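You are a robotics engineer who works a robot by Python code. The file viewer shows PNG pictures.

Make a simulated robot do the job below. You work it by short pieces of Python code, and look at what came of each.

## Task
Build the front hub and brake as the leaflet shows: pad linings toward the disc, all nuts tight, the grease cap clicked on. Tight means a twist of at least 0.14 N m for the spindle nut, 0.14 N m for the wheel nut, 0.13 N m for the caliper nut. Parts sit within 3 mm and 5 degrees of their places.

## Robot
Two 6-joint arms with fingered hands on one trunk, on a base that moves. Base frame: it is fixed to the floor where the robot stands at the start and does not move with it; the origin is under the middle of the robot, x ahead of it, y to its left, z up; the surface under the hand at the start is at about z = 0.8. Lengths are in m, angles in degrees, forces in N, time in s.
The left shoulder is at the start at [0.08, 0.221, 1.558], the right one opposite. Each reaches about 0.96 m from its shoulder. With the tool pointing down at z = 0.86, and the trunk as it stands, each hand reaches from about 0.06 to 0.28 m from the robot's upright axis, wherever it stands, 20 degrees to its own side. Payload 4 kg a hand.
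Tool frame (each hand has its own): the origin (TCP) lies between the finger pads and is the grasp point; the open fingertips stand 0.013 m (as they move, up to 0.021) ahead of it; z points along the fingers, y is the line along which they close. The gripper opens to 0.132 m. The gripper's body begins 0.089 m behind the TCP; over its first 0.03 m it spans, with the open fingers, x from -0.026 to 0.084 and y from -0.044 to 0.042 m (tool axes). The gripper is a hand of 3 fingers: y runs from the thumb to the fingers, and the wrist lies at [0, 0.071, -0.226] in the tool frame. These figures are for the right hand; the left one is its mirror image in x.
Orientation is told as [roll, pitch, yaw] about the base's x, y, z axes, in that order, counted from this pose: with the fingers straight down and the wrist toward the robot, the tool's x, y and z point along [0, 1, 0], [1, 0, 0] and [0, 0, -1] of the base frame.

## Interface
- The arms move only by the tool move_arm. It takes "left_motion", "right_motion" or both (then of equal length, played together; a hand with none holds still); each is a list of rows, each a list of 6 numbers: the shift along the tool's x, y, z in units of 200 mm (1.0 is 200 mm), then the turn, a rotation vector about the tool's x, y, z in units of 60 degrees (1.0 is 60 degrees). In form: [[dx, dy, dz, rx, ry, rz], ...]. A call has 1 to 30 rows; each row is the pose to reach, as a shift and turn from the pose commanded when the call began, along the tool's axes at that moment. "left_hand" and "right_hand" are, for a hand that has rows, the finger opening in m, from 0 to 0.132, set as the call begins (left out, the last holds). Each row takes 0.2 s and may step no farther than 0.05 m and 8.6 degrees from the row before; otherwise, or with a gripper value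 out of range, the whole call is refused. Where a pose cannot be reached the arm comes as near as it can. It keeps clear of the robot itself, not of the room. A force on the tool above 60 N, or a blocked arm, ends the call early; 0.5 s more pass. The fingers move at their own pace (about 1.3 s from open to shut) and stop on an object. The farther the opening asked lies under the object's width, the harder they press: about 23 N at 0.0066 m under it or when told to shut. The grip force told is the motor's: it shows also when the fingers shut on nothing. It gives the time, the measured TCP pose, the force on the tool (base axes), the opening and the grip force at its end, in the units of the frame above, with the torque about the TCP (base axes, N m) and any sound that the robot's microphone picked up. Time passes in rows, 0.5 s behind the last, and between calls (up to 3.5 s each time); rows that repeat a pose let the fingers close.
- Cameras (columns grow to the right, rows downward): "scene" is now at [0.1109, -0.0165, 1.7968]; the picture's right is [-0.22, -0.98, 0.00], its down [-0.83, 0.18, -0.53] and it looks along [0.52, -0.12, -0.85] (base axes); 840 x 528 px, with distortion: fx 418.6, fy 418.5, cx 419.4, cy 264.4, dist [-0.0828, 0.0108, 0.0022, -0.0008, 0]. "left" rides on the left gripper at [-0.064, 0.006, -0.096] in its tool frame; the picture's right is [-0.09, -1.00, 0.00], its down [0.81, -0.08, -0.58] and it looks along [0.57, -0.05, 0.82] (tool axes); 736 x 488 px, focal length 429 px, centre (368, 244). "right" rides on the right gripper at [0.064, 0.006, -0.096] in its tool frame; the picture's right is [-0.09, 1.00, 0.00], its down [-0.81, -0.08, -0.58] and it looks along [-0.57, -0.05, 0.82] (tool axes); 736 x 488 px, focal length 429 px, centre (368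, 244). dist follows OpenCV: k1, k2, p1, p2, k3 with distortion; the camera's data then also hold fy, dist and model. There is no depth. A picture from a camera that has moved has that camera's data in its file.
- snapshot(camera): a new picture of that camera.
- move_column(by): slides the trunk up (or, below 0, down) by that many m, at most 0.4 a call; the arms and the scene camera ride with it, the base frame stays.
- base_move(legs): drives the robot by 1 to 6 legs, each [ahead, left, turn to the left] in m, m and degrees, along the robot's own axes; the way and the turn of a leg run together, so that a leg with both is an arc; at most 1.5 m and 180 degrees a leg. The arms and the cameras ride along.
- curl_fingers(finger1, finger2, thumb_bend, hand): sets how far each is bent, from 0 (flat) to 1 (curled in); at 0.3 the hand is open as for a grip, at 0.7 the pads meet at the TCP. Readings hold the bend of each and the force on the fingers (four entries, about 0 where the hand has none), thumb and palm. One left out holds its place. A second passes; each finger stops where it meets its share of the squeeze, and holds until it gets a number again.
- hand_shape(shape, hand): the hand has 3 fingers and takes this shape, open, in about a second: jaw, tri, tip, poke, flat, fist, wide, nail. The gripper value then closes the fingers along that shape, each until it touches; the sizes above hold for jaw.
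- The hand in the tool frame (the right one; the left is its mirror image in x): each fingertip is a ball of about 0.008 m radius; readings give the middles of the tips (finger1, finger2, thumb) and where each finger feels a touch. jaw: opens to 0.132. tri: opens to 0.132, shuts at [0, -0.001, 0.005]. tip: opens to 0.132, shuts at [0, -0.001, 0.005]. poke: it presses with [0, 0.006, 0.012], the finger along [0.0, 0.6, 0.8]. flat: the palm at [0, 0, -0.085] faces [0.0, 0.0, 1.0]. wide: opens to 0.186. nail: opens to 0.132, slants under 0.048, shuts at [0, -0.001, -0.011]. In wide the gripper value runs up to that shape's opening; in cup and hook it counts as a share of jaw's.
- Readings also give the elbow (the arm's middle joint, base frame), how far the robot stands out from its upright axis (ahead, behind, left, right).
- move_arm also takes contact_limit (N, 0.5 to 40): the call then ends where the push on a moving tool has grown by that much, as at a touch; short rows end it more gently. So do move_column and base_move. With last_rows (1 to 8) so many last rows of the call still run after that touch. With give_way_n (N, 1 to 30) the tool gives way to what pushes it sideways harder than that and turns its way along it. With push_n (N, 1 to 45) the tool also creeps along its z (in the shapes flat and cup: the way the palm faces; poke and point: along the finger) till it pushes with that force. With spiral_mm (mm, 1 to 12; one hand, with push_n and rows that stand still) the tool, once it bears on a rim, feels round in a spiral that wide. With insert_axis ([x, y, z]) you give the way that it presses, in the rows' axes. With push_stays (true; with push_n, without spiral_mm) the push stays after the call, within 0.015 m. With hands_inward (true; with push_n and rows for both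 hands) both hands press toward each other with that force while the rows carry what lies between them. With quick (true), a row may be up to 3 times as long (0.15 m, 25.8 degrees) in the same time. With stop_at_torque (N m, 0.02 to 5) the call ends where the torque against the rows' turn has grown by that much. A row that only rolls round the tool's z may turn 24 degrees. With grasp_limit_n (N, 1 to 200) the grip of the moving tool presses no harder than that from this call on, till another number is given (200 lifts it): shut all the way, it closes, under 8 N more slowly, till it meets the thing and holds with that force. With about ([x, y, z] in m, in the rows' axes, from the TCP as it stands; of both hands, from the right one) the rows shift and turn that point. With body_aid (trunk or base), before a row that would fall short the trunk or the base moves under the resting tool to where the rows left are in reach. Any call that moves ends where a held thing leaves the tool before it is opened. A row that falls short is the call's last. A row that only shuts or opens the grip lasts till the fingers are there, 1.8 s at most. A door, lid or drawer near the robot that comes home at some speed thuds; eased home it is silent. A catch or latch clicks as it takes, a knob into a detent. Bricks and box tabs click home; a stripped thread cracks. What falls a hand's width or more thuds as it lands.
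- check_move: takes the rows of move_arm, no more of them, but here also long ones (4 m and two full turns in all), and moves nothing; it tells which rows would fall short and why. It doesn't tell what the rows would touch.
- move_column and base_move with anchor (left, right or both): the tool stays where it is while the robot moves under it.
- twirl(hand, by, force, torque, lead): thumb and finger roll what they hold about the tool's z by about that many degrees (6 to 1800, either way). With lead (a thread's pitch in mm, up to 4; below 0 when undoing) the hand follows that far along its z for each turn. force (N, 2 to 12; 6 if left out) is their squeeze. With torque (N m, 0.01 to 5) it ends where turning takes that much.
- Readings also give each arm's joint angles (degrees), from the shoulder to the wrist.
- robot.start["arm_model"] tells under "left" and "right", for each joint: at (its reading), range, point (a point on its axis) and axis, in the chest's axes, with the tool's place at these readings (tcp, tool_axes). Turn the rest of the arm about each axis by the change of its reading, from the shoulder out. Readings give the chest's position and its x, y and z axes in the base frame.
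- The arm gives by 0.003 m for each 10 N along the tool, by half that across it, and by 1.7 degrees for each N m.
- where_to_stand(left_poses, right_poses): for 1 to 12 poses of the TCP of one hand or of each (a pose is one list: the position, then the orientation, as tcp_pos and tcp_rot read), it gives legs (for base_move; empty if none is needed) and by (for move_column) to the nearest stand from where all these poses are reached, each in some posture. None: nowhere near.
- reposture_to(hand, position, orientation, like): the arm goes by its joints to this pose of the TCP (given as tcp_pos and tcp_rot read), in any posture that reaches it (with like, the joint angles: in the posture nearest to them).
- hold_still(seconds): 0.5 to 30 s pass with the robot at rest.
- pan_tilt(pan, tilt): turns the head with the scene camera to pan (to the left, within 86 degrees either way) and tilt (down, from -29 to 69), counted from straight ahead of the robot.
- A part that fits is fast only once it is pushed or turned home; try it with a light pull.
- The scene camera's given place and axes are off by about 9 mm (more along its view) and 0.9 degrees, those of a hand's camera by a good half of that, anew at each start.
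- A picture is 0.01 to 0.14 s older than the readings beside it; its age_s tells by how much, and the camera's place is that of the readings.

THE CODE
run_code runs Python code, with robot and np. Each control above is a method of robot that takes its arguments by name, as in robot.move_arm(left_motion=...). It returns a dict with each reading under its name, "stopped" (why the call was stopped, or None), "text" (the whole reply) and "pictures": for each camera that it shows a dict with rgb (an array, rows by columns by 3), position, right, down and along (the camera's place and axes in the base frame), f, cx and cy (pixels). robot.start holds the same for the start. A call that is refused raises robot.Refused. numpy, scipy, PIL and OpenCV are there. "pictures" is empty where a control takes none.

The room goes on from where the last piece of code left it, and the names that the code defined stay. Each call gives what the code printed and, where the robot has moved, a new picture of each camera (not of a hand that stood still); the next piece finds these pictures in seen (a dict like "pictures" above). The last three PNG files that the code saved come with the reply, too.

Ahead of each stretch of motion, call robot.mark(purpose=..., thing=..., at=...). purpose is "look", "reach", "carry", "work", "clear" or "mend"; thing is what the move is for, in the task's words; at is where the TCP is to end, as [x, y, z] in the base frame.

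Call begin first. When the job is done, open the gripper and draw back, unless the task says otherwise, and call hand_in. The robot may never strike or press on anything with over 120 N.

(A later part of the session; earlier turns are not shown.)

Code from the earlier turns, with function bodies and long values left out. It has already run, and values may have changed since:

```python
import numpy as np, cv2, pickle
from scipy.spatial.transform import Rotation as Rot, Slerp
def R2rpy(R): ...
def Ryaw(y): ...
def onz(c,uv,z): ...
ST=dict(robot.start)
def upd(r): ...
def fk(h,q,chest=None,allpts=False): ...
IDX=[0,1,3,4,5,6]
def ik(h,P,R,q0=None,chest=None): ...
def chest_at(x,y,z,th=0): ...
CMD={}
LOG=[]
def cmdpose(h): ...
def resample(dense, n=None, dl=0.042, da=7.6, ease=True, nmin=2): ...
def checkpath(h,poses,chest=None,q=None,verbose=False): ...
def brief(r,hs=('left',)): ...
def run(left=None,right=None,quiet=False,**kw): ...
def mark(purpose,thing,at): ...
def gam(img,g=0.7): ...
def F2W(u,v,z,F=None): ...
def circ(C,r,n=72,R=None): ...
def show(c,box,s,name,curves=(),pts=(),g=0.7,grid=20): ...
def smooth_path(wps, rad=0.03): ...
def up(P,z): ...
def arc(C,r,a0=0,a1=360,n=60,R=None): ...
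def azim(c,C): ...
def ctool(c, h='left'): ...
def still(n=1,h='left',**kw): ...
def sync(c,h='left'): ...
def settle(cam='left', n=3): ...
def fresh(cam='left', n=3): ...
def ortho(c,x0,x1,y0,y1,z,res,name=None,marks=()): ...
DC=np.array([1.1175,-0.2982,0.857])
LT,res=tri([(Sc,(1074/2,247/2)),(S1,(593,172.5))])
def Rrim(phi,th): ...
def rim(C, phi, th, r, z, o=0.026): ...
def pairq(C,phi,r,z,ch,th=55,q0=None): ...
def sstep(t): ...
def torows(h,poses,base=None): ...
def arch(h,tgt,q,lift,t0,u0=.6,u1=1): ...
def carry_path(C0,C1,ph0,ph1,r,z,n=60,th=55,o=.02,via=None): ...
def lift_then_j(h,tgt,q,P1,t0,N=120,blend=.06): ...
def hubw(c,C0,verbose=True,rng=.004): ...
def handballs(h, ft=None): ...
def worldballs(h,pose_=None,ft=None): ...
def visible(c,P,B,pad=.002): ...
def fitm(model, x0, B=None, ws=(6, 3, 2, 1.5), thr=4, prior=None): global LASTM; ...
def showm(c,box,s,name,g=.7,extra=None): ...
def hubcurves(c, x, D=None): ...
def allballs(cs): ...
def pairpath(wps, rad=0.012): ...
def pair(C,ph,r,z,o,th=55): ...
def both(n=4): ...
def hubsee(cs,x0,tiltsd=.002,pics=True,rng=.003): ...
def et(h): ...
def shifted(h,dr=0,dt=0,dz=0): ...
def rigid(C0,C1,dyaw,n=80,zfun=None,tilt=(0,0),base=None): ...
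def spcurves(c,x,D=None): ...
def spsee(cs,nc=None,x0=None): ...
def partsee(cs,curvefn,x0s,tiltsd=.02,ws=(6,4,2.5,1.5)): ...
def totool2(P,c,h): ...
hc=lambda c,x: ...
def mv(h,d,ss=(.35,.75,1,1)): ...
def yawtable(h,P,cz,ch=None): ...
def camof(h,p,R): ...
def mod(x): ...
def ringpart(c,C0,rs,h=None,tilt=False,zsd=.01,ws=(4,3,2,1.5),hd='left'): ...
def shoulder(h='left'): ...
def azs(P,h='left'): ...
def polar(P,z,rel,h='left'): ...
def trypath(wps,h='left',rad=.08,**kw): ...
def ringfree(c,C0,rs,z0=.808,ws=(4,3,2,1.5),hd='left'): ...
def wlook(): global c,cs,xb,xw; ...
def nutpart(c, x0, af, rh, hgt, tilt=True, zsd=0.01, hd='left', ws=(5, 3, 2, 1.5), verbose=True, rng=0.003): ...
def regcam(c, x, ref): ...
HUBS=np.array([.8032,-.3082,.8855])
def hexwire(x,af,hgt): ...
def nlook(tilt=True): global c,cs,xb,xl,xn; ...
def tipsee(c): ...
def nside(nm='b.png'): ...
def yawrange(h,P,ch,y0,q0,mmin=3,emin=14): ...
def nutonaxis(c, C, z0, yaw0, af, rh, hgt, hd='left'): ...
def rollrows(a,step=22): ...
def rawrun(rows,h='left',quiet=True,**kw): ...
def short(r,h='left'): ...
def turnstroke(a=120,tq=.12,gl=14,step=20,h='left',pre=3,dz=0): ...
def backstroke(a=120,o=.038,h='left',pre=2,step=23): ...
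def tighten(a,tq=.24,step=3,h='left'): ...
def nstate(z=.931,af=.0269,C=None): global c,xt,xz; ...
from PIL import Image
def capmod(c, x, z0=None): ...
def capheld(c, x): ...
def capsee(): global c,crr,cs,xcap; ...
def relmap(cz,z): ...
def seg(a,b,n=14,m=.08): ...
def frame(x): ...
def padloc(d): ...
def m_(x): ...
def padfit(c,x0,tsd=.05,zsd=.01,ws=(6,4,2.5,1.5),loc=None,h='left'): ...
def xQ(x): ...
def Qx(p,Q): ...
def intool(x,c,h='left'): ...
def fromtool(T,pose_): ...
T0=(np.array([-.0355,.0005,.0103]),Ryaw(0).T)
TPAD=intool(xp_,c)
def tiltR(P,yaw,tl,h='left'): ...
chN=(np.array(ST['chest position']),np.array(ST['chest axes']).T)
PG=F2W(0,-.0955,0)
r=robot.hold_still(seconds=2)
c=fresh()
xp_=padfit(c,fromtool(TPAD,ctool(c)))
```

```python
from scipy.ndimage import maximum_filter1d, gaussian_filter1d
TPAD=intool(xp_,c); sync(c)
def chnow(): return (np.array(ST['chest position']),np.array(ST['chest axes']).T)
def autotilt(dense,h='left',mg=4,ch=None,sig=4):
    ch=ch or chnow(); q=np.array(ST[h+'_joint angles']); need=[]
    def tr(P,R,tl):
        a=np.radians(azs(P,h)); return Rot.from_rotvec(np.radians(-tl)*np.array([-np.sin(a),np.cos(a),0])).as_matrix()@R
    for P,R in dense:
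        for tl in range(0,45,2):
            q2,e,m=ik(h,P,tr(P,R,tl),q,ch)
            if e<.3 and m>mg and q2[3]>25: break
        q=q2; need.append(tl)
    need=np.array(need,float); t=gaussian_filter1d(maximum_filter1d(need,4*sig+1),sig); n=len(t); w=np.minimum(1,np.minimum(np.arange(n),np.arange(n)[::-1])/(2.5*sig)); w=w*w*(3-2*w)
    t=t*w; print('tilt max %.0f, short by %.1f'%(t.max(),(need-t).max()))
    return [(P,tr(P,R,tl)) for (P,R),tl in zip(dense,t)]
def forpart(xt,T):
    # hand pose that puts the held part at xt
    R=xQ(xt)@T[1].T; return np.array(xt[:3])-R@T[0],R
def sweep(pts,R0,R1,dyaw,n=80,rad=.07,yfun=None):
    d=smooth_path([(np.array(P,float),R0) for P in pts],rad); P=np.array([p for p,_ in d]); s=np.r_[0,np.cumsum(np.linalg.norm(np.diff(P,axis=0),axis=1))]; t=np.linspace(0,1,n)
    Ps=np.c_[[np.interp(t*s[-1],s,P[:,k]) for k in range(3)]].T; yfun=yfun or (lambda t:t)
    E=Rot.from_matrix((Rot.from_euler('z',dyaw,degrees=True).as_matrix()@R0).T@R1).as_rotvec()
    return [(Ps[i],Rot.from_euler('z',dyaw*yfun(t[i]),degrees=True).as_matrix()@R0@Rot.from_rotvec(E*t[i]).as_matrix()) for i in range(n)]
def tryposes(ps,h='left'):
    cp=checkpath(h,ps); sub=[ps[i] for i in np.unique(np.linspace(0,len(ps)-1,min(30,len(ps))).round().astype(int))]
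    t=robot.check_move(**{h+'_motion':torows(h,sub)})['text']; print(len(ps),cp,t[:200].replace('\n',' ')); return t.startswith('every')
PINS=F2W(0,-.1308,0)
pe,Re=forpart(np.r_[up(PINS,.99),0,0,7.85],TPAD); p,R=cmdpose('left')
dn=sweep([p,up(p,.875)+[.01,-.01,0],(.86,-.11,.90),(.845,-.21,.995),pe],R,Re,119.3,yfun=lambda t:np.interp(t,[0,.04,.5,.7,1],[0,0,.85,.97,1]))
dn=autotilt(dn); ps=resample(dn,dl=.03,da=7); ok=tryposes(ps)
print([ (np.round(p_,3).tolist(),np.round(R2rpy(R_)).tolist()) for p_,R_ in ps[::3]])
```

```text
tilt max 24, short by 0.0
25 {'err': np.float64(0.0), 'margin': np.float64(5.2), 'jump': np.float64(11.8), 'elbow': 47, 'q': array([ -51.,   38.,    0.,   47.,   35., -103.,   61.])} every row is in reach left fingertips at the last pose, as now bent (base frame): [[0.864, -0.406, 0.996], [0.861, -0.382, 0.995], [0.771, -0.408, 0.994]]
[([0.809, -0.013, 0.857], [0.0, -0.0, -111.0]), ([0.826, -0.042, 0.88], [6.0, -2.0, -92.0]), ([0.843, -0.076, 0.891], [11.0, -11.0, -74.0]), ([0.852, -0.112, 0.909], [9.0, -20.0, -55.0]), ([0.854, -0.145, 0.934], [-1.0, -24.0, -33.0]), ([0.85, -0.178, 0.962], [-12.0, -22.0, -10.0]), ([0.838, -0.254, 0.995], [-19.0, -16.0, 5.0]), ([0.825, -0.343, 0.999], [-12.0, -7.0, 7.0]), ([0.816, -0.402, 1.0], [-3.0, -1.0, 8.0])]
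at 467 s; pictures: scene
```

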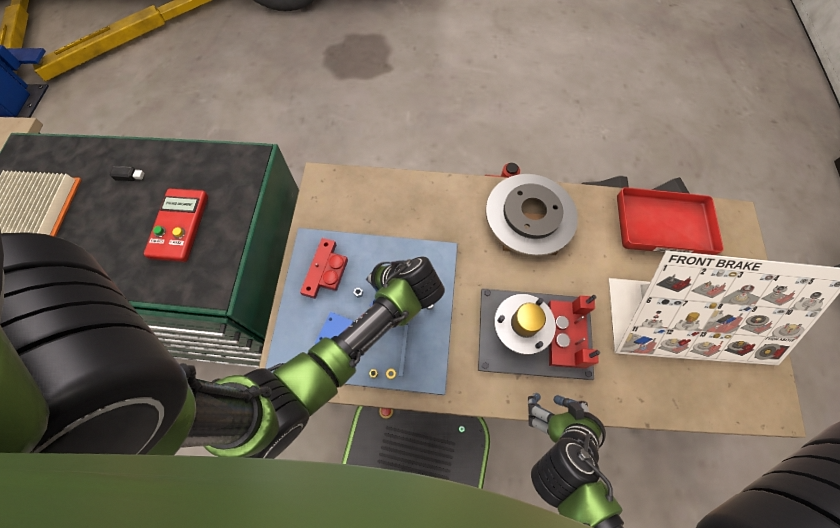

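```python
r=run(left=ps)
cs=both(); c=cs['left']; xp_=padfit(c,fromtool(TPAD,ctool(c))); print(intool(xp_,c))
pincurves=lambda C=0:[circ(F2W(s_*.0251,-.1308,z)+C,.0025) for s_ in(-1,1) for z in(.887,.834)]
show(c,(130,0,600,330),2.2,'a.png',pincurves())
```

```text
!! off from commanded left [ 0.0025  0.0009 -0.002 ] 0.2727472897971487
t=472.3 stopped=None
 left pos [0.8182, -0.401, 0.9984] rot [-2.4, -0.8, 8.3] F [0.4, -0.3, -1.7] T [-0.01, 0.01, 0.0] open 0.0741 grip 13.9
 left_touch: [[-0.0107, 0.0395, 0.0048], [0.012, 0.0415, 0.0056], [-0.0004, -0.0402, 0.0043]]
 left joints allow a turn about the tool's z of: [240.0, -100.0]
part [ 0.8236 -0.4382  0.9871] [0.4832 0.2769] 8.08 inl 136/154 med 0.22 in tool [-0.035   0.0003  0.0127] yaw rel -0.39
(array([-0.035 ,  0.0003,  0.0127]), array([[-0.006 ,  0.9986, -0.0525],
       [ 0.9998,  0.007 ,  0.0189],
       [ 0.0193, -0.0524, -0.9984]]))
at 472 s; pictures: scene, left, a.png
```

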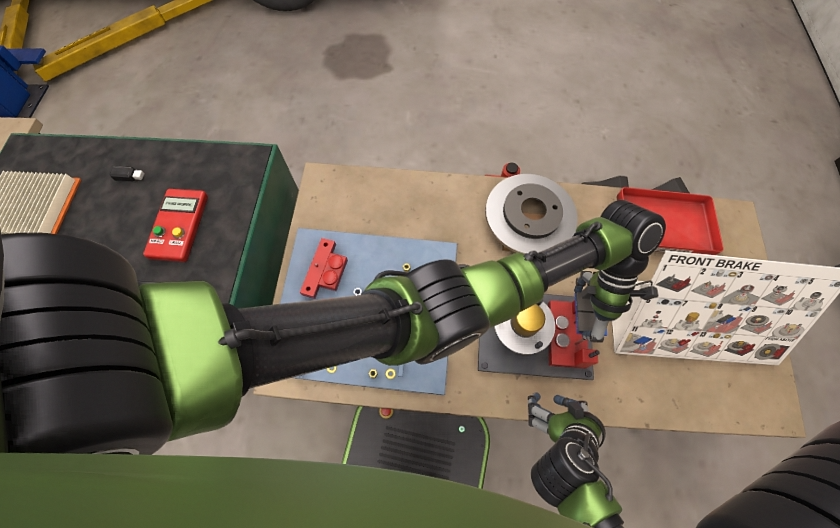

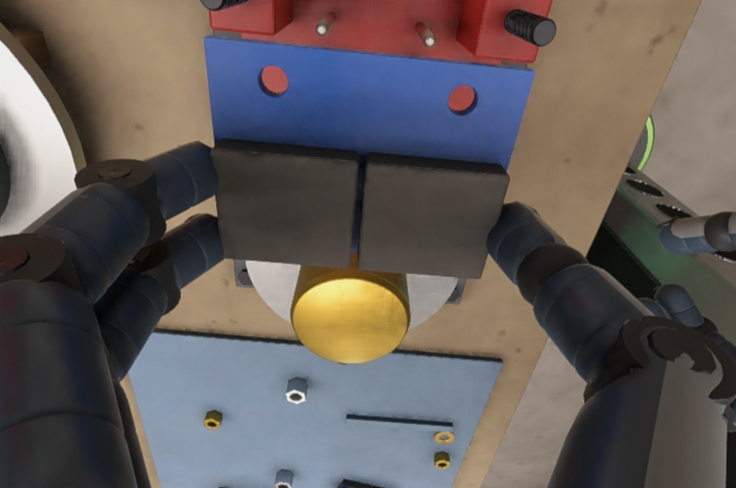

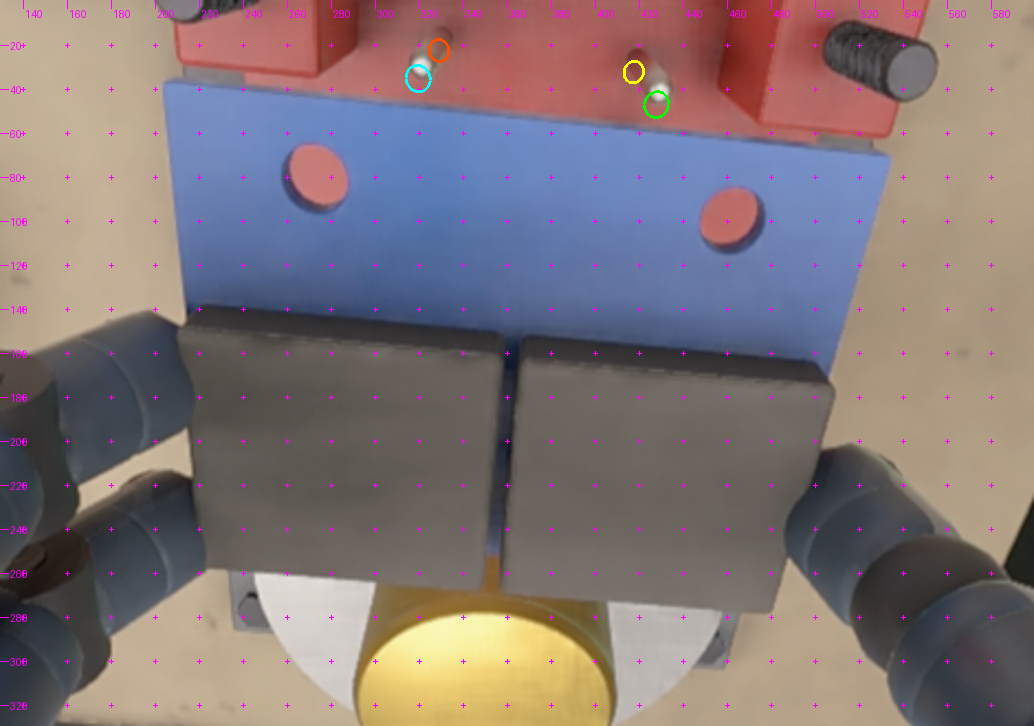

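```python
TPAD=intool(xp_,c)
for z in(.887,):
    a_,b_=[np.ravel(onz(c,uv,z)) for uv in((321,29.3),(428.3,40.5))]; print(a_,b_,(a_+b_)/2,PINS,np.linalg.norm(a_-b_),np.degrees(np.arctan2(*(a_-b_)[1::-1])))
print(onz(c,(544,31.5),.9275),F2W(-.0608,-.1429,.9275))
xc_,q=fitm(lambda x:[(c,arc(x[:3],.0295,azim(c,x[:3])+110,azim(c,x[:3])+250,30)),(c,arc(x[:3],.0295,azim(c,x[:3])-60,azim(c,x[:3])+60,30))],up(HUBS,.9405),allballs({'left':c}),prior=[.01,.01,.0005]); print(xc_,q)
show(c,(280,0,570,70),3.5,'a.png')
r=robot.move_column(by=-.075,anchor='right'); upd(r); LOG.append(r); CMD['left']=None; CMD['right']=None; brief(r,['left','right']); print(r['chest position'])
cs=both(); c=cs['left']; xp_=padfit(c,fromtool(TPAD,ctool(c)))
show(c,(130,0,600,330),2.2,'b.png',pincurves())
```

```text
[ 0.8459 -0.4362  0.887 ] [ 0.7971 -0.4432  0.887 ] [ 0.8215 -0.4397  0.887 ] [ 0.8213 -0.4371  0.    ] 0.04932130809506827 8.143797426134903
[ 0.7625 -0.4602  0.9275] [ 0.7627 -0.4573  0.9275]
[ 0.8035 -0.3121  0.9403] inl 58/60 med 0.18
t=474.0 stopped=None
 left pos [0.8178, -0.4028, 0.9243] rot [-2.4, -0.8, 8.2] F [-0.9, 0.4, -2.2] T [0.0, 0.01, -0.01] open 0.0741 grip 13.5
 right pos [0.6428, -0.3695, 0.9245] rot [-28.0, -3.2, 109.7] F [-0.4, 0.0, -0.7] T [0.0, -0.01, -0.04] open 0.0282 grip 0.1
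 left_touch: [[-0.0121, 0.0393, 0.0041], [0.0123, 0.0412, 0.0063], [0.0003, -0.0405, 0.0037]]
[0.4258, -0.1405, 1.4921]
part [ 0.823  -0.4375  0.914 ] [0.4124 0.2865] 8.1 inl 134/154 med 0.18 in tool [-0.035   0.0004  0.0128] yaw rel -0.32
at 474 s; pictures: scene, left, a.png, b.png
```

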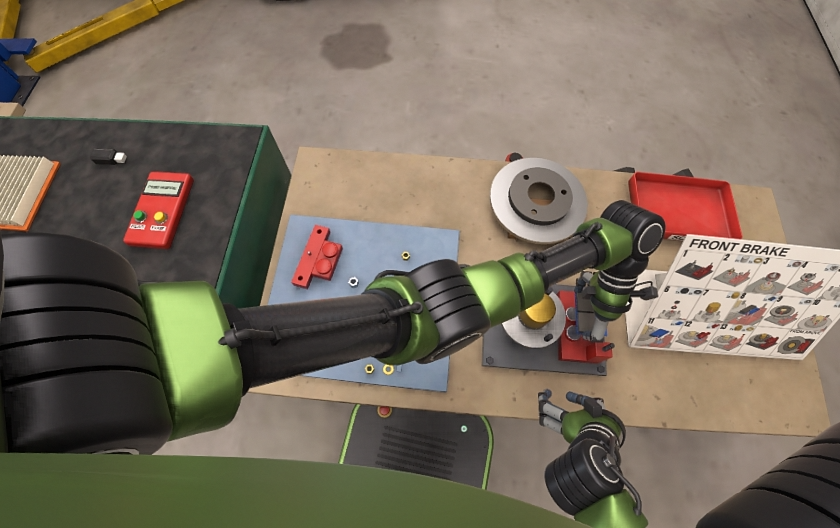

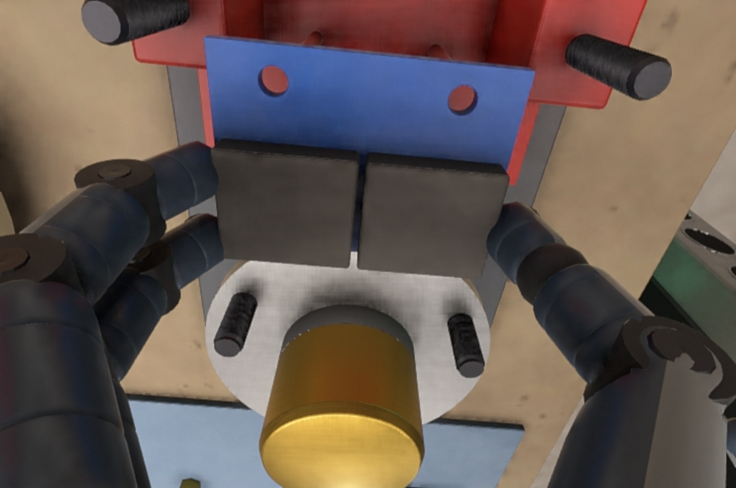

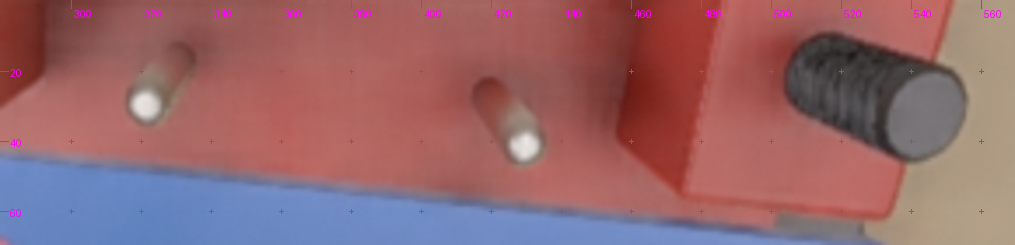

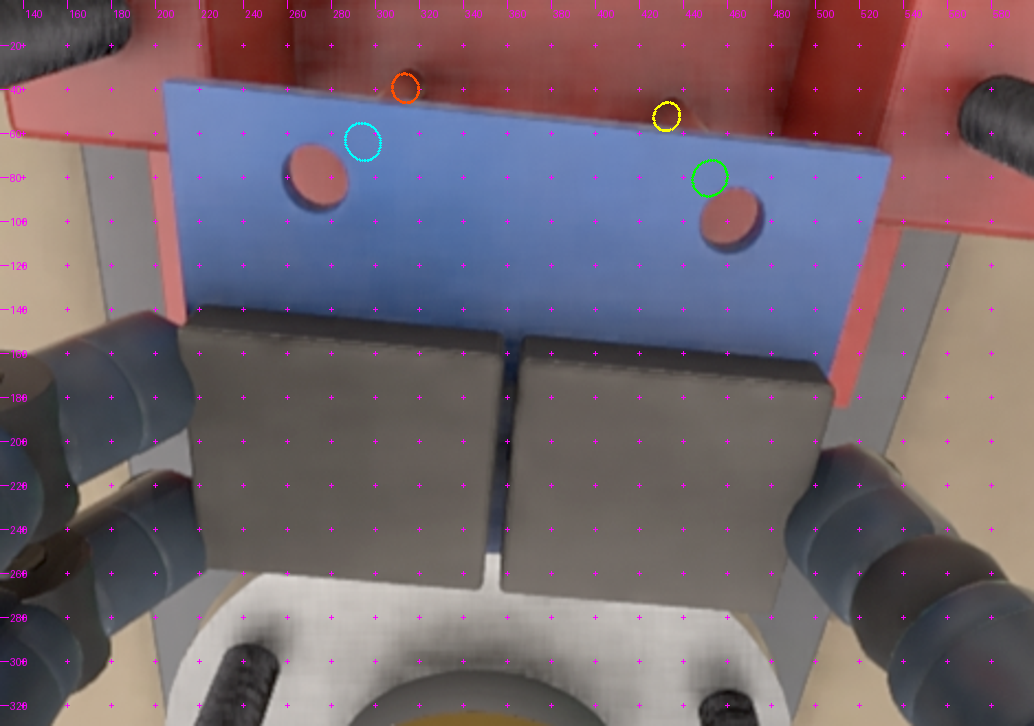

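```python
def fixloc(cap=True):
    # origin between the guide pins, at the height of their tips
    o=[arc([s_*.0608,-.0121,.0405],.005,n=24) for s_ in(-1,1)]
    for s_ in(-1,1): o+=[seg([s_*.05,.0041,0],[s_*.0754,.0041,0],10),seg([s_*.0754,.0041,0],[s_*.0754,-.028,0],8)]
    o+=[arc([s_*.0251,0,-.053],.0027,200,340,8) for s_ in(-1,1)]
    if cap: o+=[arc([0,.1308,.0535],.0295,-160,-20,16),arc([0,.1308,-.0015],.068,-5,30,8),arc([0,.1308,-.0015],.068,150,185,8)]
    return o
xf0=np.r_[up(PINS,.887),0,0,7.85]
xf=padfit(c,xf0,tsd=.01,loc=fixloc()); showm(c,(60,0,700,488),1.8,'a.png')
xf2=padfit(c,xf0,tsd=.002,loc=fixloc(False))
print(xp_[:3]-xf[:3],xp_[:3]-xf2[:3])
Image.fromarray(gam(cs['right']['rgb'])).save('b.png')
```

```text
part [ 0.8205 -0.4378  0.8864] [-0.0662  0.0449] 7.76 inl 65/105 med 0.50 in tool [-0.0337 -0.0026  0.0403] yaw rel -0.66
part [ 0.8214 -0.4374  0.8882] [0.0123 0.1827] 8.02 inl 44/71 med 0.53 in tool [-0.0335 -0.0016  0.0385] yaw rel -0.40
[0.0025 0.0003 0.0276] [ 0.0016 -0.0001  0.0258]
at 474 s; pictures: a.png, b.png
```

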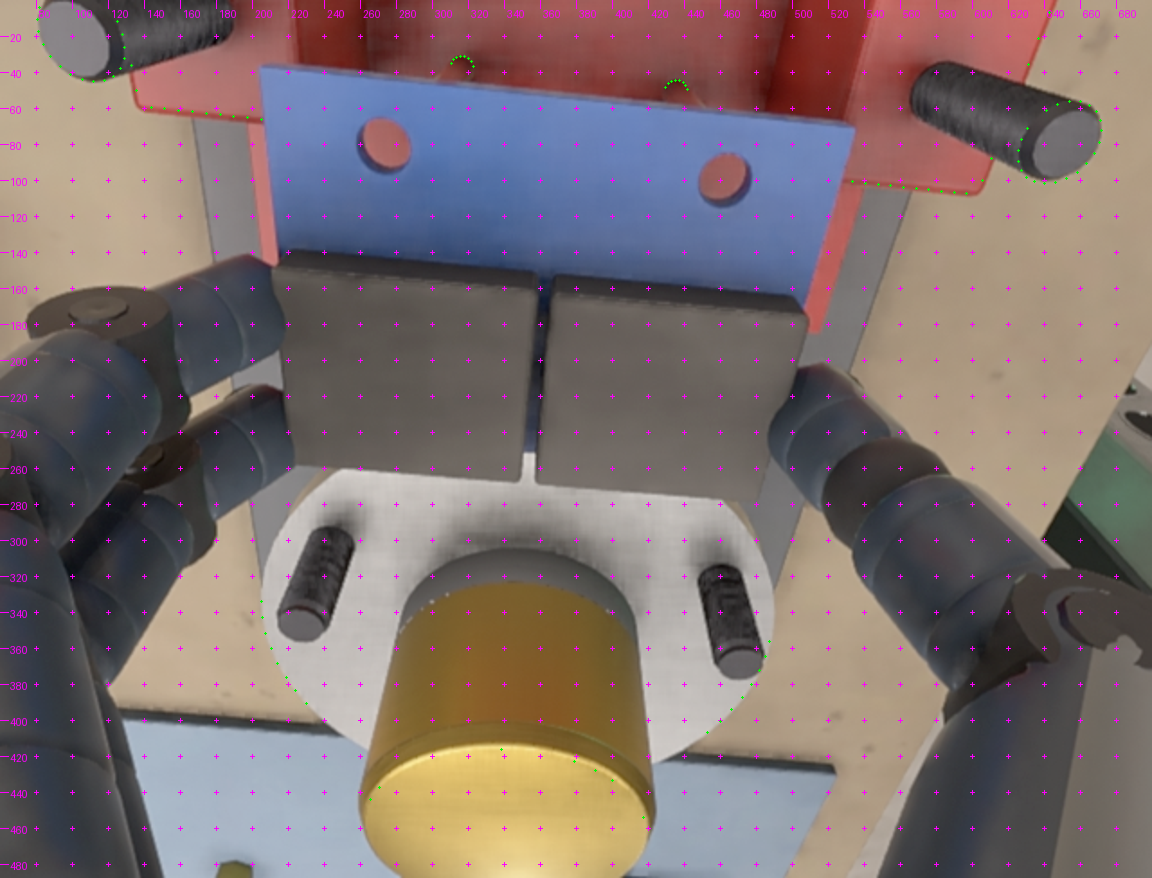

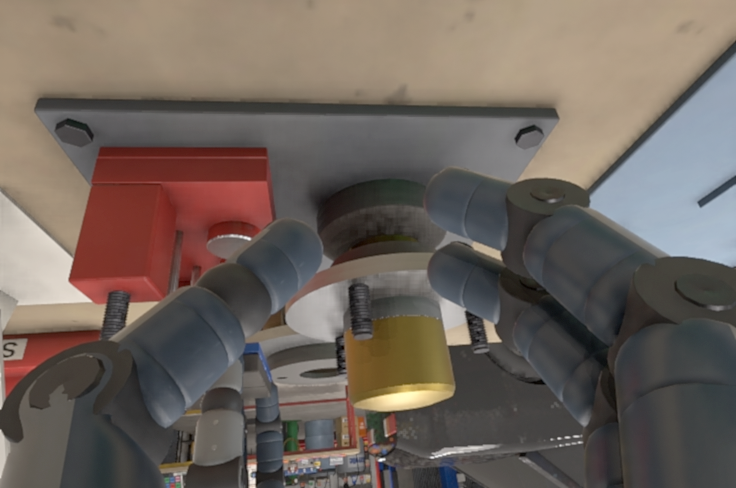

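```python
sync(c); p,R=cmdpose('left'); Rn=Rot.from_rotvec(np.r_[-xp_[3:5]*.8,np.radians(-.15)]).as_matrix()@R
Hc=xp_[:3]; d=np.array([-.002,-.0005,-.0185]); pn=Hc+d-Rn@TPAD[0]+(p+R@TPAD[0]-Hc)
r=run(left=[(p+(pn-p)*s_,Rn) for s_ in(.3,.7,1,1)])
def padsee(loc=None):
    global c,cs,xp_,xf,xf2
    cs=both(); c=cs['left']; xp_=padfit(c,fromtool(TPAD,ctool(c)),loc=loc); xf2=padfit(c,xf0,tsd=.002,loc=fixloc(False)); print(xp_[:3]-xf2[:3])
    T=frame(xf2); show(c,(230,30,510,140),4,'a.png',[T(circ([s_*.0251,0,0],.0027,24)) for s_ in(-1,1)])
padsee()
```

```text
t=475.0 stopped=None
 left pos [0.8149, -0.403, 0.9061] rot [-2.8, -1.4, 8.3] F [-0.1, -0.3, -2.3] T [0.0, -0.01, -0.01] open 0.0741 grip 14.2
 left_touch: [[-0.0111, 0.0402, 0.0057], [0.0114, 0.0408, 0.0058], [-0.0006, -0.04, 0.0039]]
 left joints allow a turn about the tool's z of: [40.0, -110.0]
part [ 0.8225 -0.4371  0.8963] [ 0.3513 -0.2899] 8.11 inl 130/152 med 0.22 in tool [-0.035   0.0004  0.0128] yaw rel -0.32
part [ 0.8219 -0.437   0.8882] [1.1535 0.8192] 8.09 inl 52/79 med 0.34 in tool [-0.0344 -0.0005  0.0208] yaw rel -0.34
[ 0.0007 -0.0001  0.0081]
at 475 s; pictures: scene, left, a.png
```

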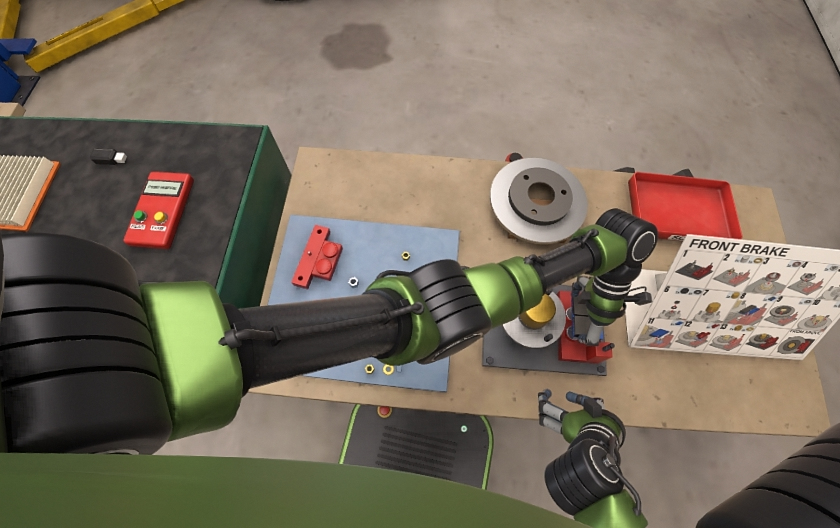

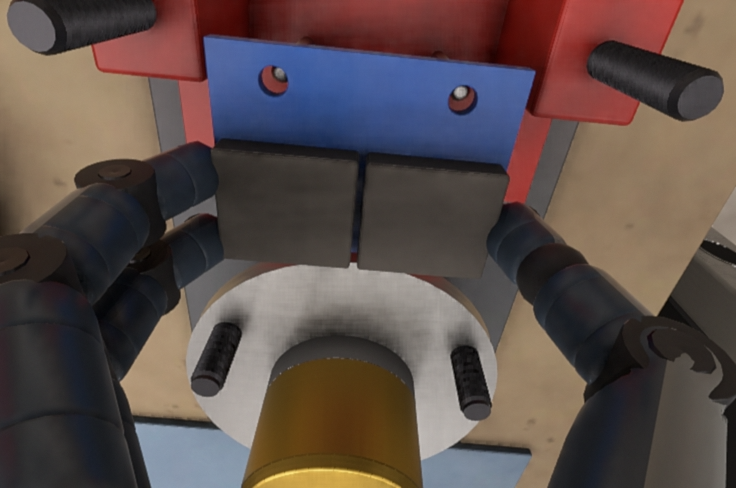

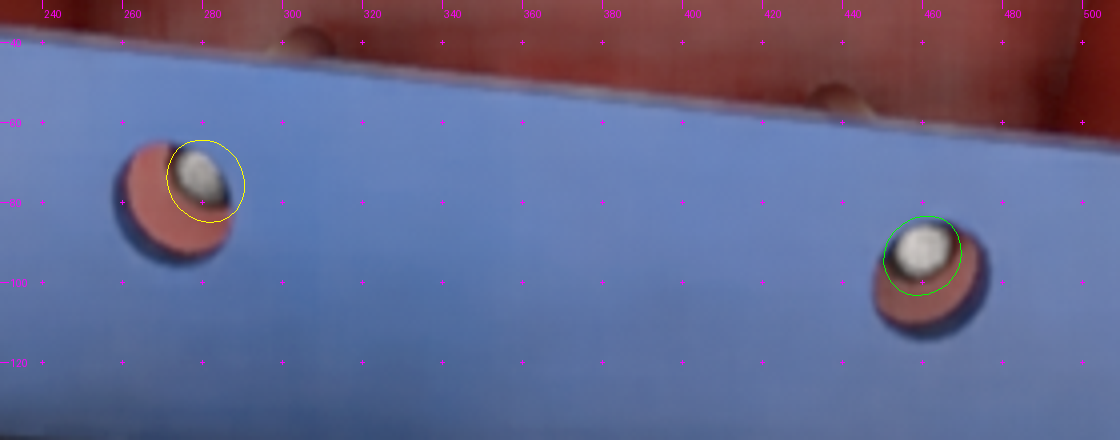

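```python
def col(by,anchor=None,**kw):
    if anchor: kw['anchor']=anchor
    r=robot.move_column(by=float(by),**kw); upd(r); LOG.append(r); CMD['left']=None; CMD['right']=None; brief(r,['left','right']); print(r['chest position']); return r
r=col(-.0475,'right',contact_limit=3)
padsee()
```

```text
t=478.4 stopped=None
 left pos [0.8155, -0.4014, 0.8594] rot [-2.9, -1.3, 8.4] F [1.1, 0.0, 0.7] T [0.0, 0.07, -0.02] open 0.0741 grip 13.7
 right pos [0.6422, -0.3684, 0.9251] rot [-28.1, -3.2, 109.7] F [-0.2, 0.2, -0.1] T [0.0, 0.01, 0.04] open 0.0282 grip 0.0
 left_touch: [[-0.0108, 0.0394, 0.0052], [0.0121, 0.0418, 0.0062], [-0.0006, -0.0398, 0.0048]]
[0.4259, -0.1402, 1.4429]
part [ 0.8225 -0.4372  0.8503] [ 0.0323 -0.0275] 8.05 inl 120/141 med 0.28 in tool [-0.0351  0.0003  0.0123] yaw rel -0.37
part [ 0.8142 -0.4323  0.8733] [0.0046 0.0008] 7.89 inl 22/26 med 0.08 in tool [-0.0303 -0.0068 -0.0111] yaw rel -0.53
[ 0.0084 -0.0049 -0.023 ]
at 478 s; pictures: scene, left, a.png
```

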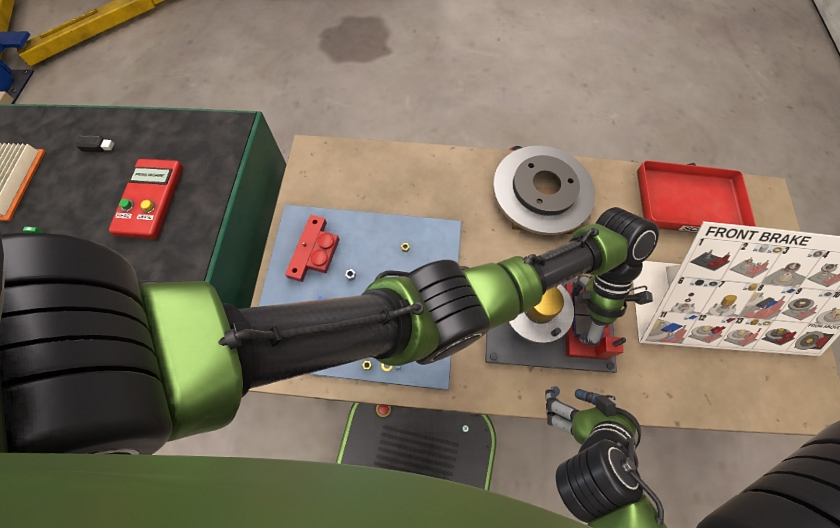

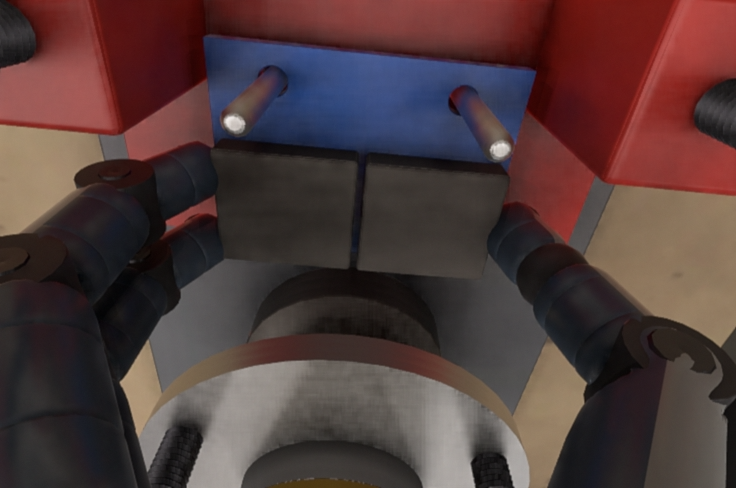

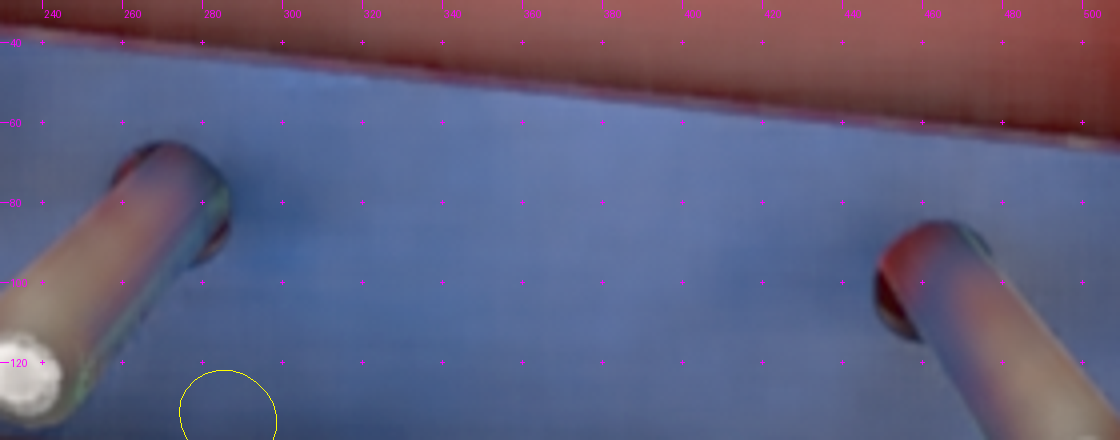

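```python
print(robot.start.get('stands out'),ST['stands out'],ST['robot x, y, heading'],ST['trunk travel left (down, up)'])
o=fk('right',ST['right_joint angles'],chnow(),allpts=True); print(o)
print(chest_at(.455,-.14,1.28,15))
print(Rrim(105,50), rim(DC,105,50,.111,.8165), DC)
```

```text
[0.726, 0.29, 0.293, 0.293] [0.521, 0.29, 0.319, 0.495] [0.4253, -0.1381, 0.1] [-0.694, 0.146]
[array([ 0.5003, -0.3611,  1.5464]), array([ 0.5006, -0.3609,  1.4428]), array([ 0.4241, -0.4224,  1.388 ]), array([ 0.2599, -0.5544,  1.2268]), array([ 0.3386, -0.4912,  1.1699]), array([ 0.517 , -0.3479,  1.1282]), array([ 0.5553, -0.3791,  1.0786]), array([ 0.6381, -0.3677,  0.9261])]
(array([ 0.455, -0.14 ,  1.28 ]), array([[ 0.9659, -0.2588,  0.    ],
       [ 0.2588,  0.9659,  0.    ],
       [ 0.    ,  0.    ,  1.    ]]))
[[ 0.9659  0.1664  0.1983]
 [ 0.2588 -0.6209 -0.7399]
 [ 0.      0.766  -0.6428]] (array([ 1.0916, -0.2014,  0.8355]), array([[ 0.9659,  0.1664,  0.1983],
       [ 0.2588, -0.6209, -0.7399],
       [ 0.    ,  0.766 , -0.6428]])) [ 1.1175 -0.2982  0.857 ]
at 478 s; pictures: none, as the robot has not moved
```

```python
S15=fresh('scene',5)
LB0=np.array([.805,-.547,.80]); udir=np.array([np.cos(np.radians(-82.15)),np.sin(np.radians(-82.15)),0])
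LEAF=np.array([LB0+(LT-LB0)*a+udir*b for a in np.linspace(0,1,12) for b in np.linspace(0,.42,15)])
def armclear(h,q,ch,pts=LEAF):
    o=fk(h,q,ch,allpts=True); segs=[(o[1],o[3],.06),(o[3],o[4],.06),(o[4],o[5],.04),(o[5],o[6],.05),(o[6],o[6]*.4+o[7]*.6,.05)]; m=9
    for a,b,r_ in segs:
        t=np.clip((pts-a)@(b-a)/((b-a)@(b-a)),0,1); m=min(m,np.linalg.norm(pts-(a+t[:,None]*(b-a)),axis=1).min()-r_)
    return m
def fq(o): return ' | '.join('%s e%.0f m%.0f'%(np.round(q[IDX]).astype(int).tolist(),e,m) for q,e,m in o)
for bx,by,hd_ in((.455,-.14,12),(.455,-.14,18),(.455,-.18,15),(.44,-.14,15),(.425,-.138,15),(.455,-.10,10)):
    for cz in(1.24,1.28,1.32):
        ch=chest_at(bx,by,cz,hd_); o=pairq(DC,105,.111,.8165,ch,50); print((bx,by,hd_,cz),fq(o),'leaf %.3f'%armclear('right',o[1][0],ch))
a=ortho(S15,.45,.95,-.5,.3,.33,.001); a.save('a.png')
```

```text
(0.455, -0.14, 12, 1.24) [-28, 38, 69, 9, -102, -56] e0 m13 | [28, 43, 59, 9, -108, -119] e0 m7 leaf 0.029
(0.455, -0.14, 12, 1.28) [-28, 37, 64, 9, -96, -57] e0 m19 | [28, 43, 54, 9, -102, -120] e0 m13 leaf 0.023
(0.455, -0.14, 12, 1.32) [-28, 37, 57, 9, -89, -58] e0 m26 | [28, 44, 46, 8, -95, -121] e0 m20 leaf 0.018
(0.455, -0.14, 18, 1.24) [-34, 43, 60, 9, -98, -57] e0 m17 | [36, 40, 65, 9, -111, -120] e0 m4 leaf 0.038
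(0.455, -0.14, 18, 1.28) [-34, 42, 55, 9, -92, -58] e0 m23 | [36, 40, 60, 9, -105, -121] e0 m10 leaf 0.033
(0.455, -0.14, 18, 1.32) [-34, 43, 47, 9, -85, -59] e0 m30 | [36, 40, 53, 8, -98, -122] e0 m17 leaf 0.027
(0.455, -0.18, 15, 1.24) [-28, 39, 68, 9, -102, -60] e0 m13 | [29, 40, 66, 9, -110, -116] e0 m5 leaf 0.019
(0.455, -0.18, 15, 1.28) [-28, 38, 63, 9, -96, -61] e0 m19 | [29, 39, 61, 9, -105, -117] e0 m10 leaf 0.015
(0.455, -0.18, 15, 1.32) [-28, 38, 57, 9, -90, -62] e0 m25 | [29, 39, 54, 9, -98, -118] e0 m17 leaf 0.010
(0.44, -0.14, 15, 1.24) [-31, 43, 59, 9, -98, -58] e0 m17 | [32, 45, 57, 9, -107, -120] e0 m8 leaf 0.030
(0.44, -0.14, 15, 1.28) [-31, 43, 54, 9, -92, -59] e0 m23 | [32, 44, 51, 9, -101, -121] e0 m14 leaf 0.025
(0.44, -0.14, 15, 1.32) [-31, 43, 46, 9, -85, -60] e0 m30 | [32, 45, 42, 8, -93, -122] e0 m22 leaf 0.019
(0.425, -0.138, 15, 1.24) [-31, 47, 53, 9, -95, -58] e0 m20 | [32, 48, 50, 9, -104, -120] e0 m11 leaf 0.026
(0.425, -0.138, 15, 1.28) [-31, 46, 47, 9, -89, -59] e0 m26 | [32, 48, 43, 8, -97, -121] e0 m18 leaf 0.020
(0.425, -0.138, 15, 1.32) [-31, 48, 38, 9, -81, -60] e0 m34 | [32, 51, 33, 8, -89, -122] e0 m26 leaf 0.015
(0.455, -0.1, 10, 1.24) [-30, 39, 67, 8, -101, -53] e0 m14 | [29, 47, 52, 8, -105, -123] e0 m10 leaf 0.037
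(0.455, -0.1, 10, 1.28) [-30, 38, 62, 8, -95, -54] e0 m20 | [29, 47, 45, 8, -98, -124] e0 m17 leaf 0.031
(0.455, -0.1, 10, 1.32) [-30, 38, 56, 8, -88, -55] e0 m27 | [29, 49, 35, 8, -90, -125] e0 m25 leaf 0.026
at 478 s; pictures: a.png
```

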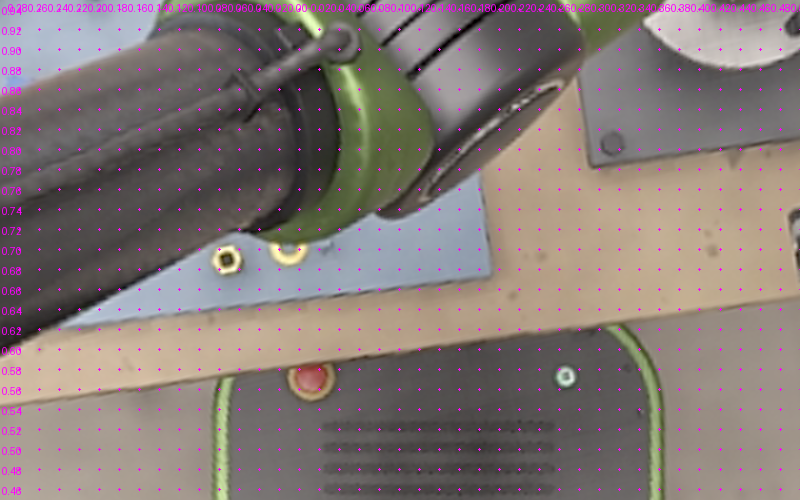

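```python
OBS=np.array([*circ(up(HUBS,.9405),.03,12),*[F2W(s_*.0608,-.1429,.9275) for s_ in(-1,1)],*[F2W(s_*.0754,v,.887) for s_ in(-1,1) for v in(-.1267,-.159)],[.85,.2,.85],[.87,.16,.845]])
def rep(o,ch): return fq(o)+' leaf %.3f obsL %.3f obsR %.3f'%(armclear('right',o[1][0],ch),armclear('left',o[0][0],ch,OBS),armclear('right',o[1][0],ch,OBS))
for ph in(100,108,116):
  for bx,by,hd_ in((.44,-.138,12),(.44,-.138,18),(.425,-.138,18)):
    for cz in(1.28,1.31):
        ch=chest_at(bx,by,cz,hd_); o=pairq(DC,ph,.111,.8165,ch,50); print(ph,(bx,by,hd_,cz),rep(o,ch))
print()
for ph in(30,38,46):
  for bx,by,hd_ in((.425,-.138,0),(.425,-.138,-12),(.38,-.138,-10),(.33,-.138,-10),(.33,-.17,0),(.36,-.19,-20)):
    for cz in(1.33,1.42):
        ch=chest_at(bx,by,cz,hd_); o=pairq(HUBS,ph,.111,.8515,ch,50,q0=[[-25,30,0,80,50,-90,-120],[0,-20,0,130,-50,-60,-80]]); print(ph,(bx,by,hd_,cz),fq(o))
```

```text
100 (0.44, -0.138, 12, 1.28) [-27, 44, 51, 9, -91, -64] e0 m24 | [29, 42, 54, 9, -102, -116] e0 m13 leaf 0.018 obsL 0.181 obsR 0.028
100 (0.44, -0.138, 12, 1.31) [-27, 45, 45, 9, -86, -65] e0 m29 | [29, 43, 49, 9, -96, -116] e0 m19 leaf 0.016 obsL 0.196 obsR 0.051
100 (0.44, -0.138, 18, 1.28) [-33, 51, 39, 9, -85, -65] e0 m30 | [37, 39, 60, 9, -104, -117] e0 m11 leaf 0.027 obsL 0.199 obsR 0.017
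100 (0.44, -0.138, 18, 1.31) [-33, 53, 29, 9, -78, -67] e0 m27 | [37, 39, 56, 9, -100, -118] e0 m15 leaf 0.024 obsL 0.221 obsR 0.039
100 (0.425, -0.138, 18, 1.28) [-33, 57, 26, 9, -80, -67] e0 m24 | [36, 42, 55, 9, -102, -117] e0 m13 leaf 0.023 obsL 0.219 obsR 0.028
100 (0.425, -0.138, 18, 1.31) [-33, 62, 12, 10, -69, -68] e4 m10 | [36, 42, 50, 9, -97, -118] e0 m18 leaf 0.021 obsL 0.249 obsR 0.050
108 (0.44, -0.138, 12, 1.28) [-29, 38, 62, 8, -95, -54] e0 m20 | [28, 50, 41, 8, -96, -123] e0 m19 leaf 0.021 obsL 0.173 obsR 0.064
108 (0.44, -0.138, 12, 1.31) [-29, 38, 57, 8, -90, -55] e0 m25 | [28, 51, 33, 8, -90, -124] e0 m25 leaf 0.016 obsL 0.186 obsR 0.093
108 (0.44, -0.138, 18, 1.28) [-34, 43, 53, 8, -91, -55] e0 m24 | [35, 45, 49, 8, -100, -124] e0 m15 leaf 0.031 obsL 0.185 obsR 0.047
108 (0.44, -0.138, 18, 1.31) [-34, 44, 47, 8, -85, -56] e0 m30 | [35, 46, 43, 8, -95, -125] e0 m20 leaf 0.028 obsL 0.200 obsR 0.073
108 (0.425, -0.138, 18, 1.28) [-34, 47, 46, 8, -88, -56] e0 m27 | [35, 49, 42, 8, -97, -124] e0 m18 leaf 0.027 obsL 0.195 obsR 0.063
108 (0.425, -0.138, 18, 1.31) [-34, 48, 39, 8, -82, -57] e0 m33 | [35, 51, 34, 8, -91, -125] e0 m24 leaf 0.022 obsL 0.212 obsR 0.091
116 (0.44, -0.138, 12, 1.28) [-31, 34, 70, 7, -97, -44] e0 m18 | [26, 64, 12, 8, -83, -131] e1 m10 leaf 0.033 obsL 0.175 obsR 0.138
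116 (0.44, -0.138, 12, 1.31) [-31, 33, 66, 7, -92, -44] e0 m23 | [26, 62, 12, 7, -79, -131] e7 m10 leaf 0.036 obsL 0.186 obsR 0.145
116 (0.44, -0.138, 18, 1.28) [-36, 38, 62, 7, -93, -45] e0 m22 | [34, 53, 35, 7, -95, -131] e0 m20 leaf 0.036 obsL 0.184 obsR 0.089
116 (0.44, -0.138, 18, 1.31) [-36, 38, 58, 7, -89, -46] e0 m26 | [34, 56, 23, 7, -86, -133] e0 m21 leaf 0.036 obsL 0.197 obsR 0.126
116 (0.425, -0.138, 18, 1.28) [-36, 41, 57, 7, -91, -46] e0 m24 | [33, 61, 18, 7, -86, -132] e0 m16 leaf 0.035 obsL 0.191 obsR 0.128
116 (0.425, -0.138, 18, 1.31) [-36, 41, 52, 7, -86, -46] e0 m29 | [33, 62, 12, 7, -80, -132] e6 m10 leaf 0.040 obsL 0.205 obsR 0.146

30 (0.425, -0.138, 0, 1.33) [-29, 32, 71, 9, -108, -119] e0 m7 | [31, -41, 145, 9, -99, -59] e0 m2
30 (0.425, -0.138, 0, 1.42) [-29, 32, 55, 9, -92, -121] e0 m23 | [31, -41, 130, 9, -84, -61] e0 m17
30 (0.425, -0.138, -12, 1.33) [-17, 24, 84, 9, -112, -117] e0 m3 | [7, -33, 142, 8, -102, -47] e0 m5
30 (0.425, -0.138, -12, 1.42) [-17, 23, 70, 9, -98, -120] e0 m17 | [7, -35, 127, 8, -86, -49] e0 m20
30 (0.38, -0.138, -10, 1.33) [-17, 32, 71, 9, -108, -120] e0 m7 | [6, -27, 138, 7, -105, -43] e0 m9
30 (0.38, -0.138, -10, 1.42) [-17, 32, 55, 8, -93, -123] e0 m22 | [6, -29, 124, 7, -89, -45] e0 m23
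30 (0.33, -0.138, -10, 1.33) [-15, 40, 56, 8, -102, -124] e0 m13 | [3, -18, 133, 7, -107, -40] e0 m8
30 (0.33, -0.138, -10, 1.42) [-15, 45, 33, 8, -83, -126] e0 m31 | [3, -21, 119, 7, -91, -42] e0 m24
30 (0.33, -0.17, 0, 1.33) [-22, 47, 43, 8, -97, -127] e0 m18 | [9, -26, 138, 6, -104, -37] e0 m9
30 (0.33, -0.17, 0, 1.42) [-22, 55, 12, 8, -72, -130] e8 m10 | [9, -28, 124, 6, -88, -39] e0 m23
30 (0.36, -0.19, -20, 1.33) [-1, 24, 82, 8, -113, -126] e0 m2 | [-20, -17, 132, 5, -106, -28] e0 m9
30 (0.36, -0.19, -20, 1.42) [-1, 23, 69, 8, -99, -129] e0 m16 | [-20, -20, 119, 5, -90, -29] e0 m25
38 (0.425, -0.138, 0, 1.33) [-27, 27, 79, 10, -110, -112] e0 m5 | [36, -35, 143, 10, -105, -71] e0 m4
38 (0.425, -0.138, 0, 1.42) [-28, 26, 64, 9, -95, -114] e0 m20 | [36, -36, 128, 9, -89, -74] e0 m19
38 (0.425, -0.138, -12, 1.33) [-16, 19, 90, 10, -114, -111] e0 m1 | [13, -28, 139, 9, -106, -60] e0 m8
38 (0.425, -0.138, -12, 1.42) [-16, 18, 77, 9, -99, -113] e0 m16 | [13, -30, 125, 9, -91, -62] e0 m22
38 (0.38, -0.138, -10, 1.33) [-16, 27, 79, 10, -110, -113] e0 m5 | [11, -22, 135, 9, -108, -56] e0 m7
38 (0.38, -0.138, -10, 1.42) [-16, 26, 64, 9, -95, -116] e0 m20 | [11, -25, 122, 9, -92, -58] e0 m23
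38 (0.33, -0.138, -10, 1.33) [-13, 35, 65, 9, -105, -117] e0 m10 | [7, -14, 129, 9, -109, -52] e0 m6
38 (0.33, -0.138, -10, 1.42) [-13, 36, 48, 9, -89, -119] e0 m26 | [7, -17, 116, 8, -94, -54] e0 m21
38 (0.33, -0.17, 0, 1.33) [-21, 41, 55, 9, -101, -120] e0 m14 | [15, -22, 135, 8, -107, -50] e0 m8
38 (0.33, -0.17, 0, 1.42) [-21, 45, 32, 9, -82, -123] e0 m30 | [15, -24, 121, 8, -91, -52] e0 m24
38 (0.36, -0.19, -20, 1.33) [1, 20, 89, 9, -115, -120] e0 m0 | [-15, -14, 129, 7, -108, -41] e0 m7
38 (0.36, -0.19, -20, 1.42) [1, 19, 76, 8, -100, -122] e0 m15 | [-15, -17, 116, 7, -92, -43] e0 m23
46 (0.425, -0.138, 0, 1.33) [-26, 22, 86, 10, -111, -104] e0 m4 | [38, -29, 140, 10, -109, -80] e0 m6
46 (0.425, -0.138, 0, 1.42) [-26, 21, 73, 10, -97, -107] e0 m18 | [38, -31, 126, 10, -94, -83] e0 m21
46 (0.425, -0.138, -12, 1.33) [-14, 15, 97, 11, -114, -103] e0 m1 | [16, -23, 136, 10, -110, -70] e0 m5
46 (0.425, -0.138, -12, 1.42) [-14, 13, 84, 10, -100, -106] e0 m15 | [16, -25, 122, 10, -94, -73] e0 m21
46 (0.38, -0.138, -10, 1.33) [-14, 22, 86, 10, -111, -106] e0 m4 | [14, -17, 132, 10, -111, -66] e0 m4
46 (0.38, -0.138, -10, 1.42) [-14, 21, 73, 10, -97, -109] e0 m18 | [14, -20, 119, 9, -95, -69] e0 m20
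46 (0.33, -0.138, -10, 1.33) [-12, 30, 74, 10, -107, -109] e0 m8 | [10, -10, 126, 10, -112, -62] e0 m3
46 (0.33, -0.138, -10, 1.42) [-12, 30, 59, 9, -93, -112] e0 m22 | [10, -13, 113, 9, -96, -65] e0 m19
46 (0.33, -0.17, 0, 1.33) [-19, 35, 65, 9, -104, -113] e0 m11 | [19, -17, 132, 10, -110, -61] e0 m5
46 (0.33, -0.17, 0, 1.42) [-19, 36, 48, 9, -89, -115] e0 m26 | [19, -20, 118, 9, -95, -64] e0 m20
46 (0.36, -0.19, -20, 1.33) [3, 16, 95, 10, -115, -114] e2 m0 | [-10, -10, 126, 9, -110, -52] e0 m5
46 (0.36, -0.19, -20, 1.42) [3, 14, 82, 9, -101, -116] e0 m14 | [-10, -13, 113, 8, -94, -54] e0 m21
at 478 s; pictures: none, as the robot has not moved
```

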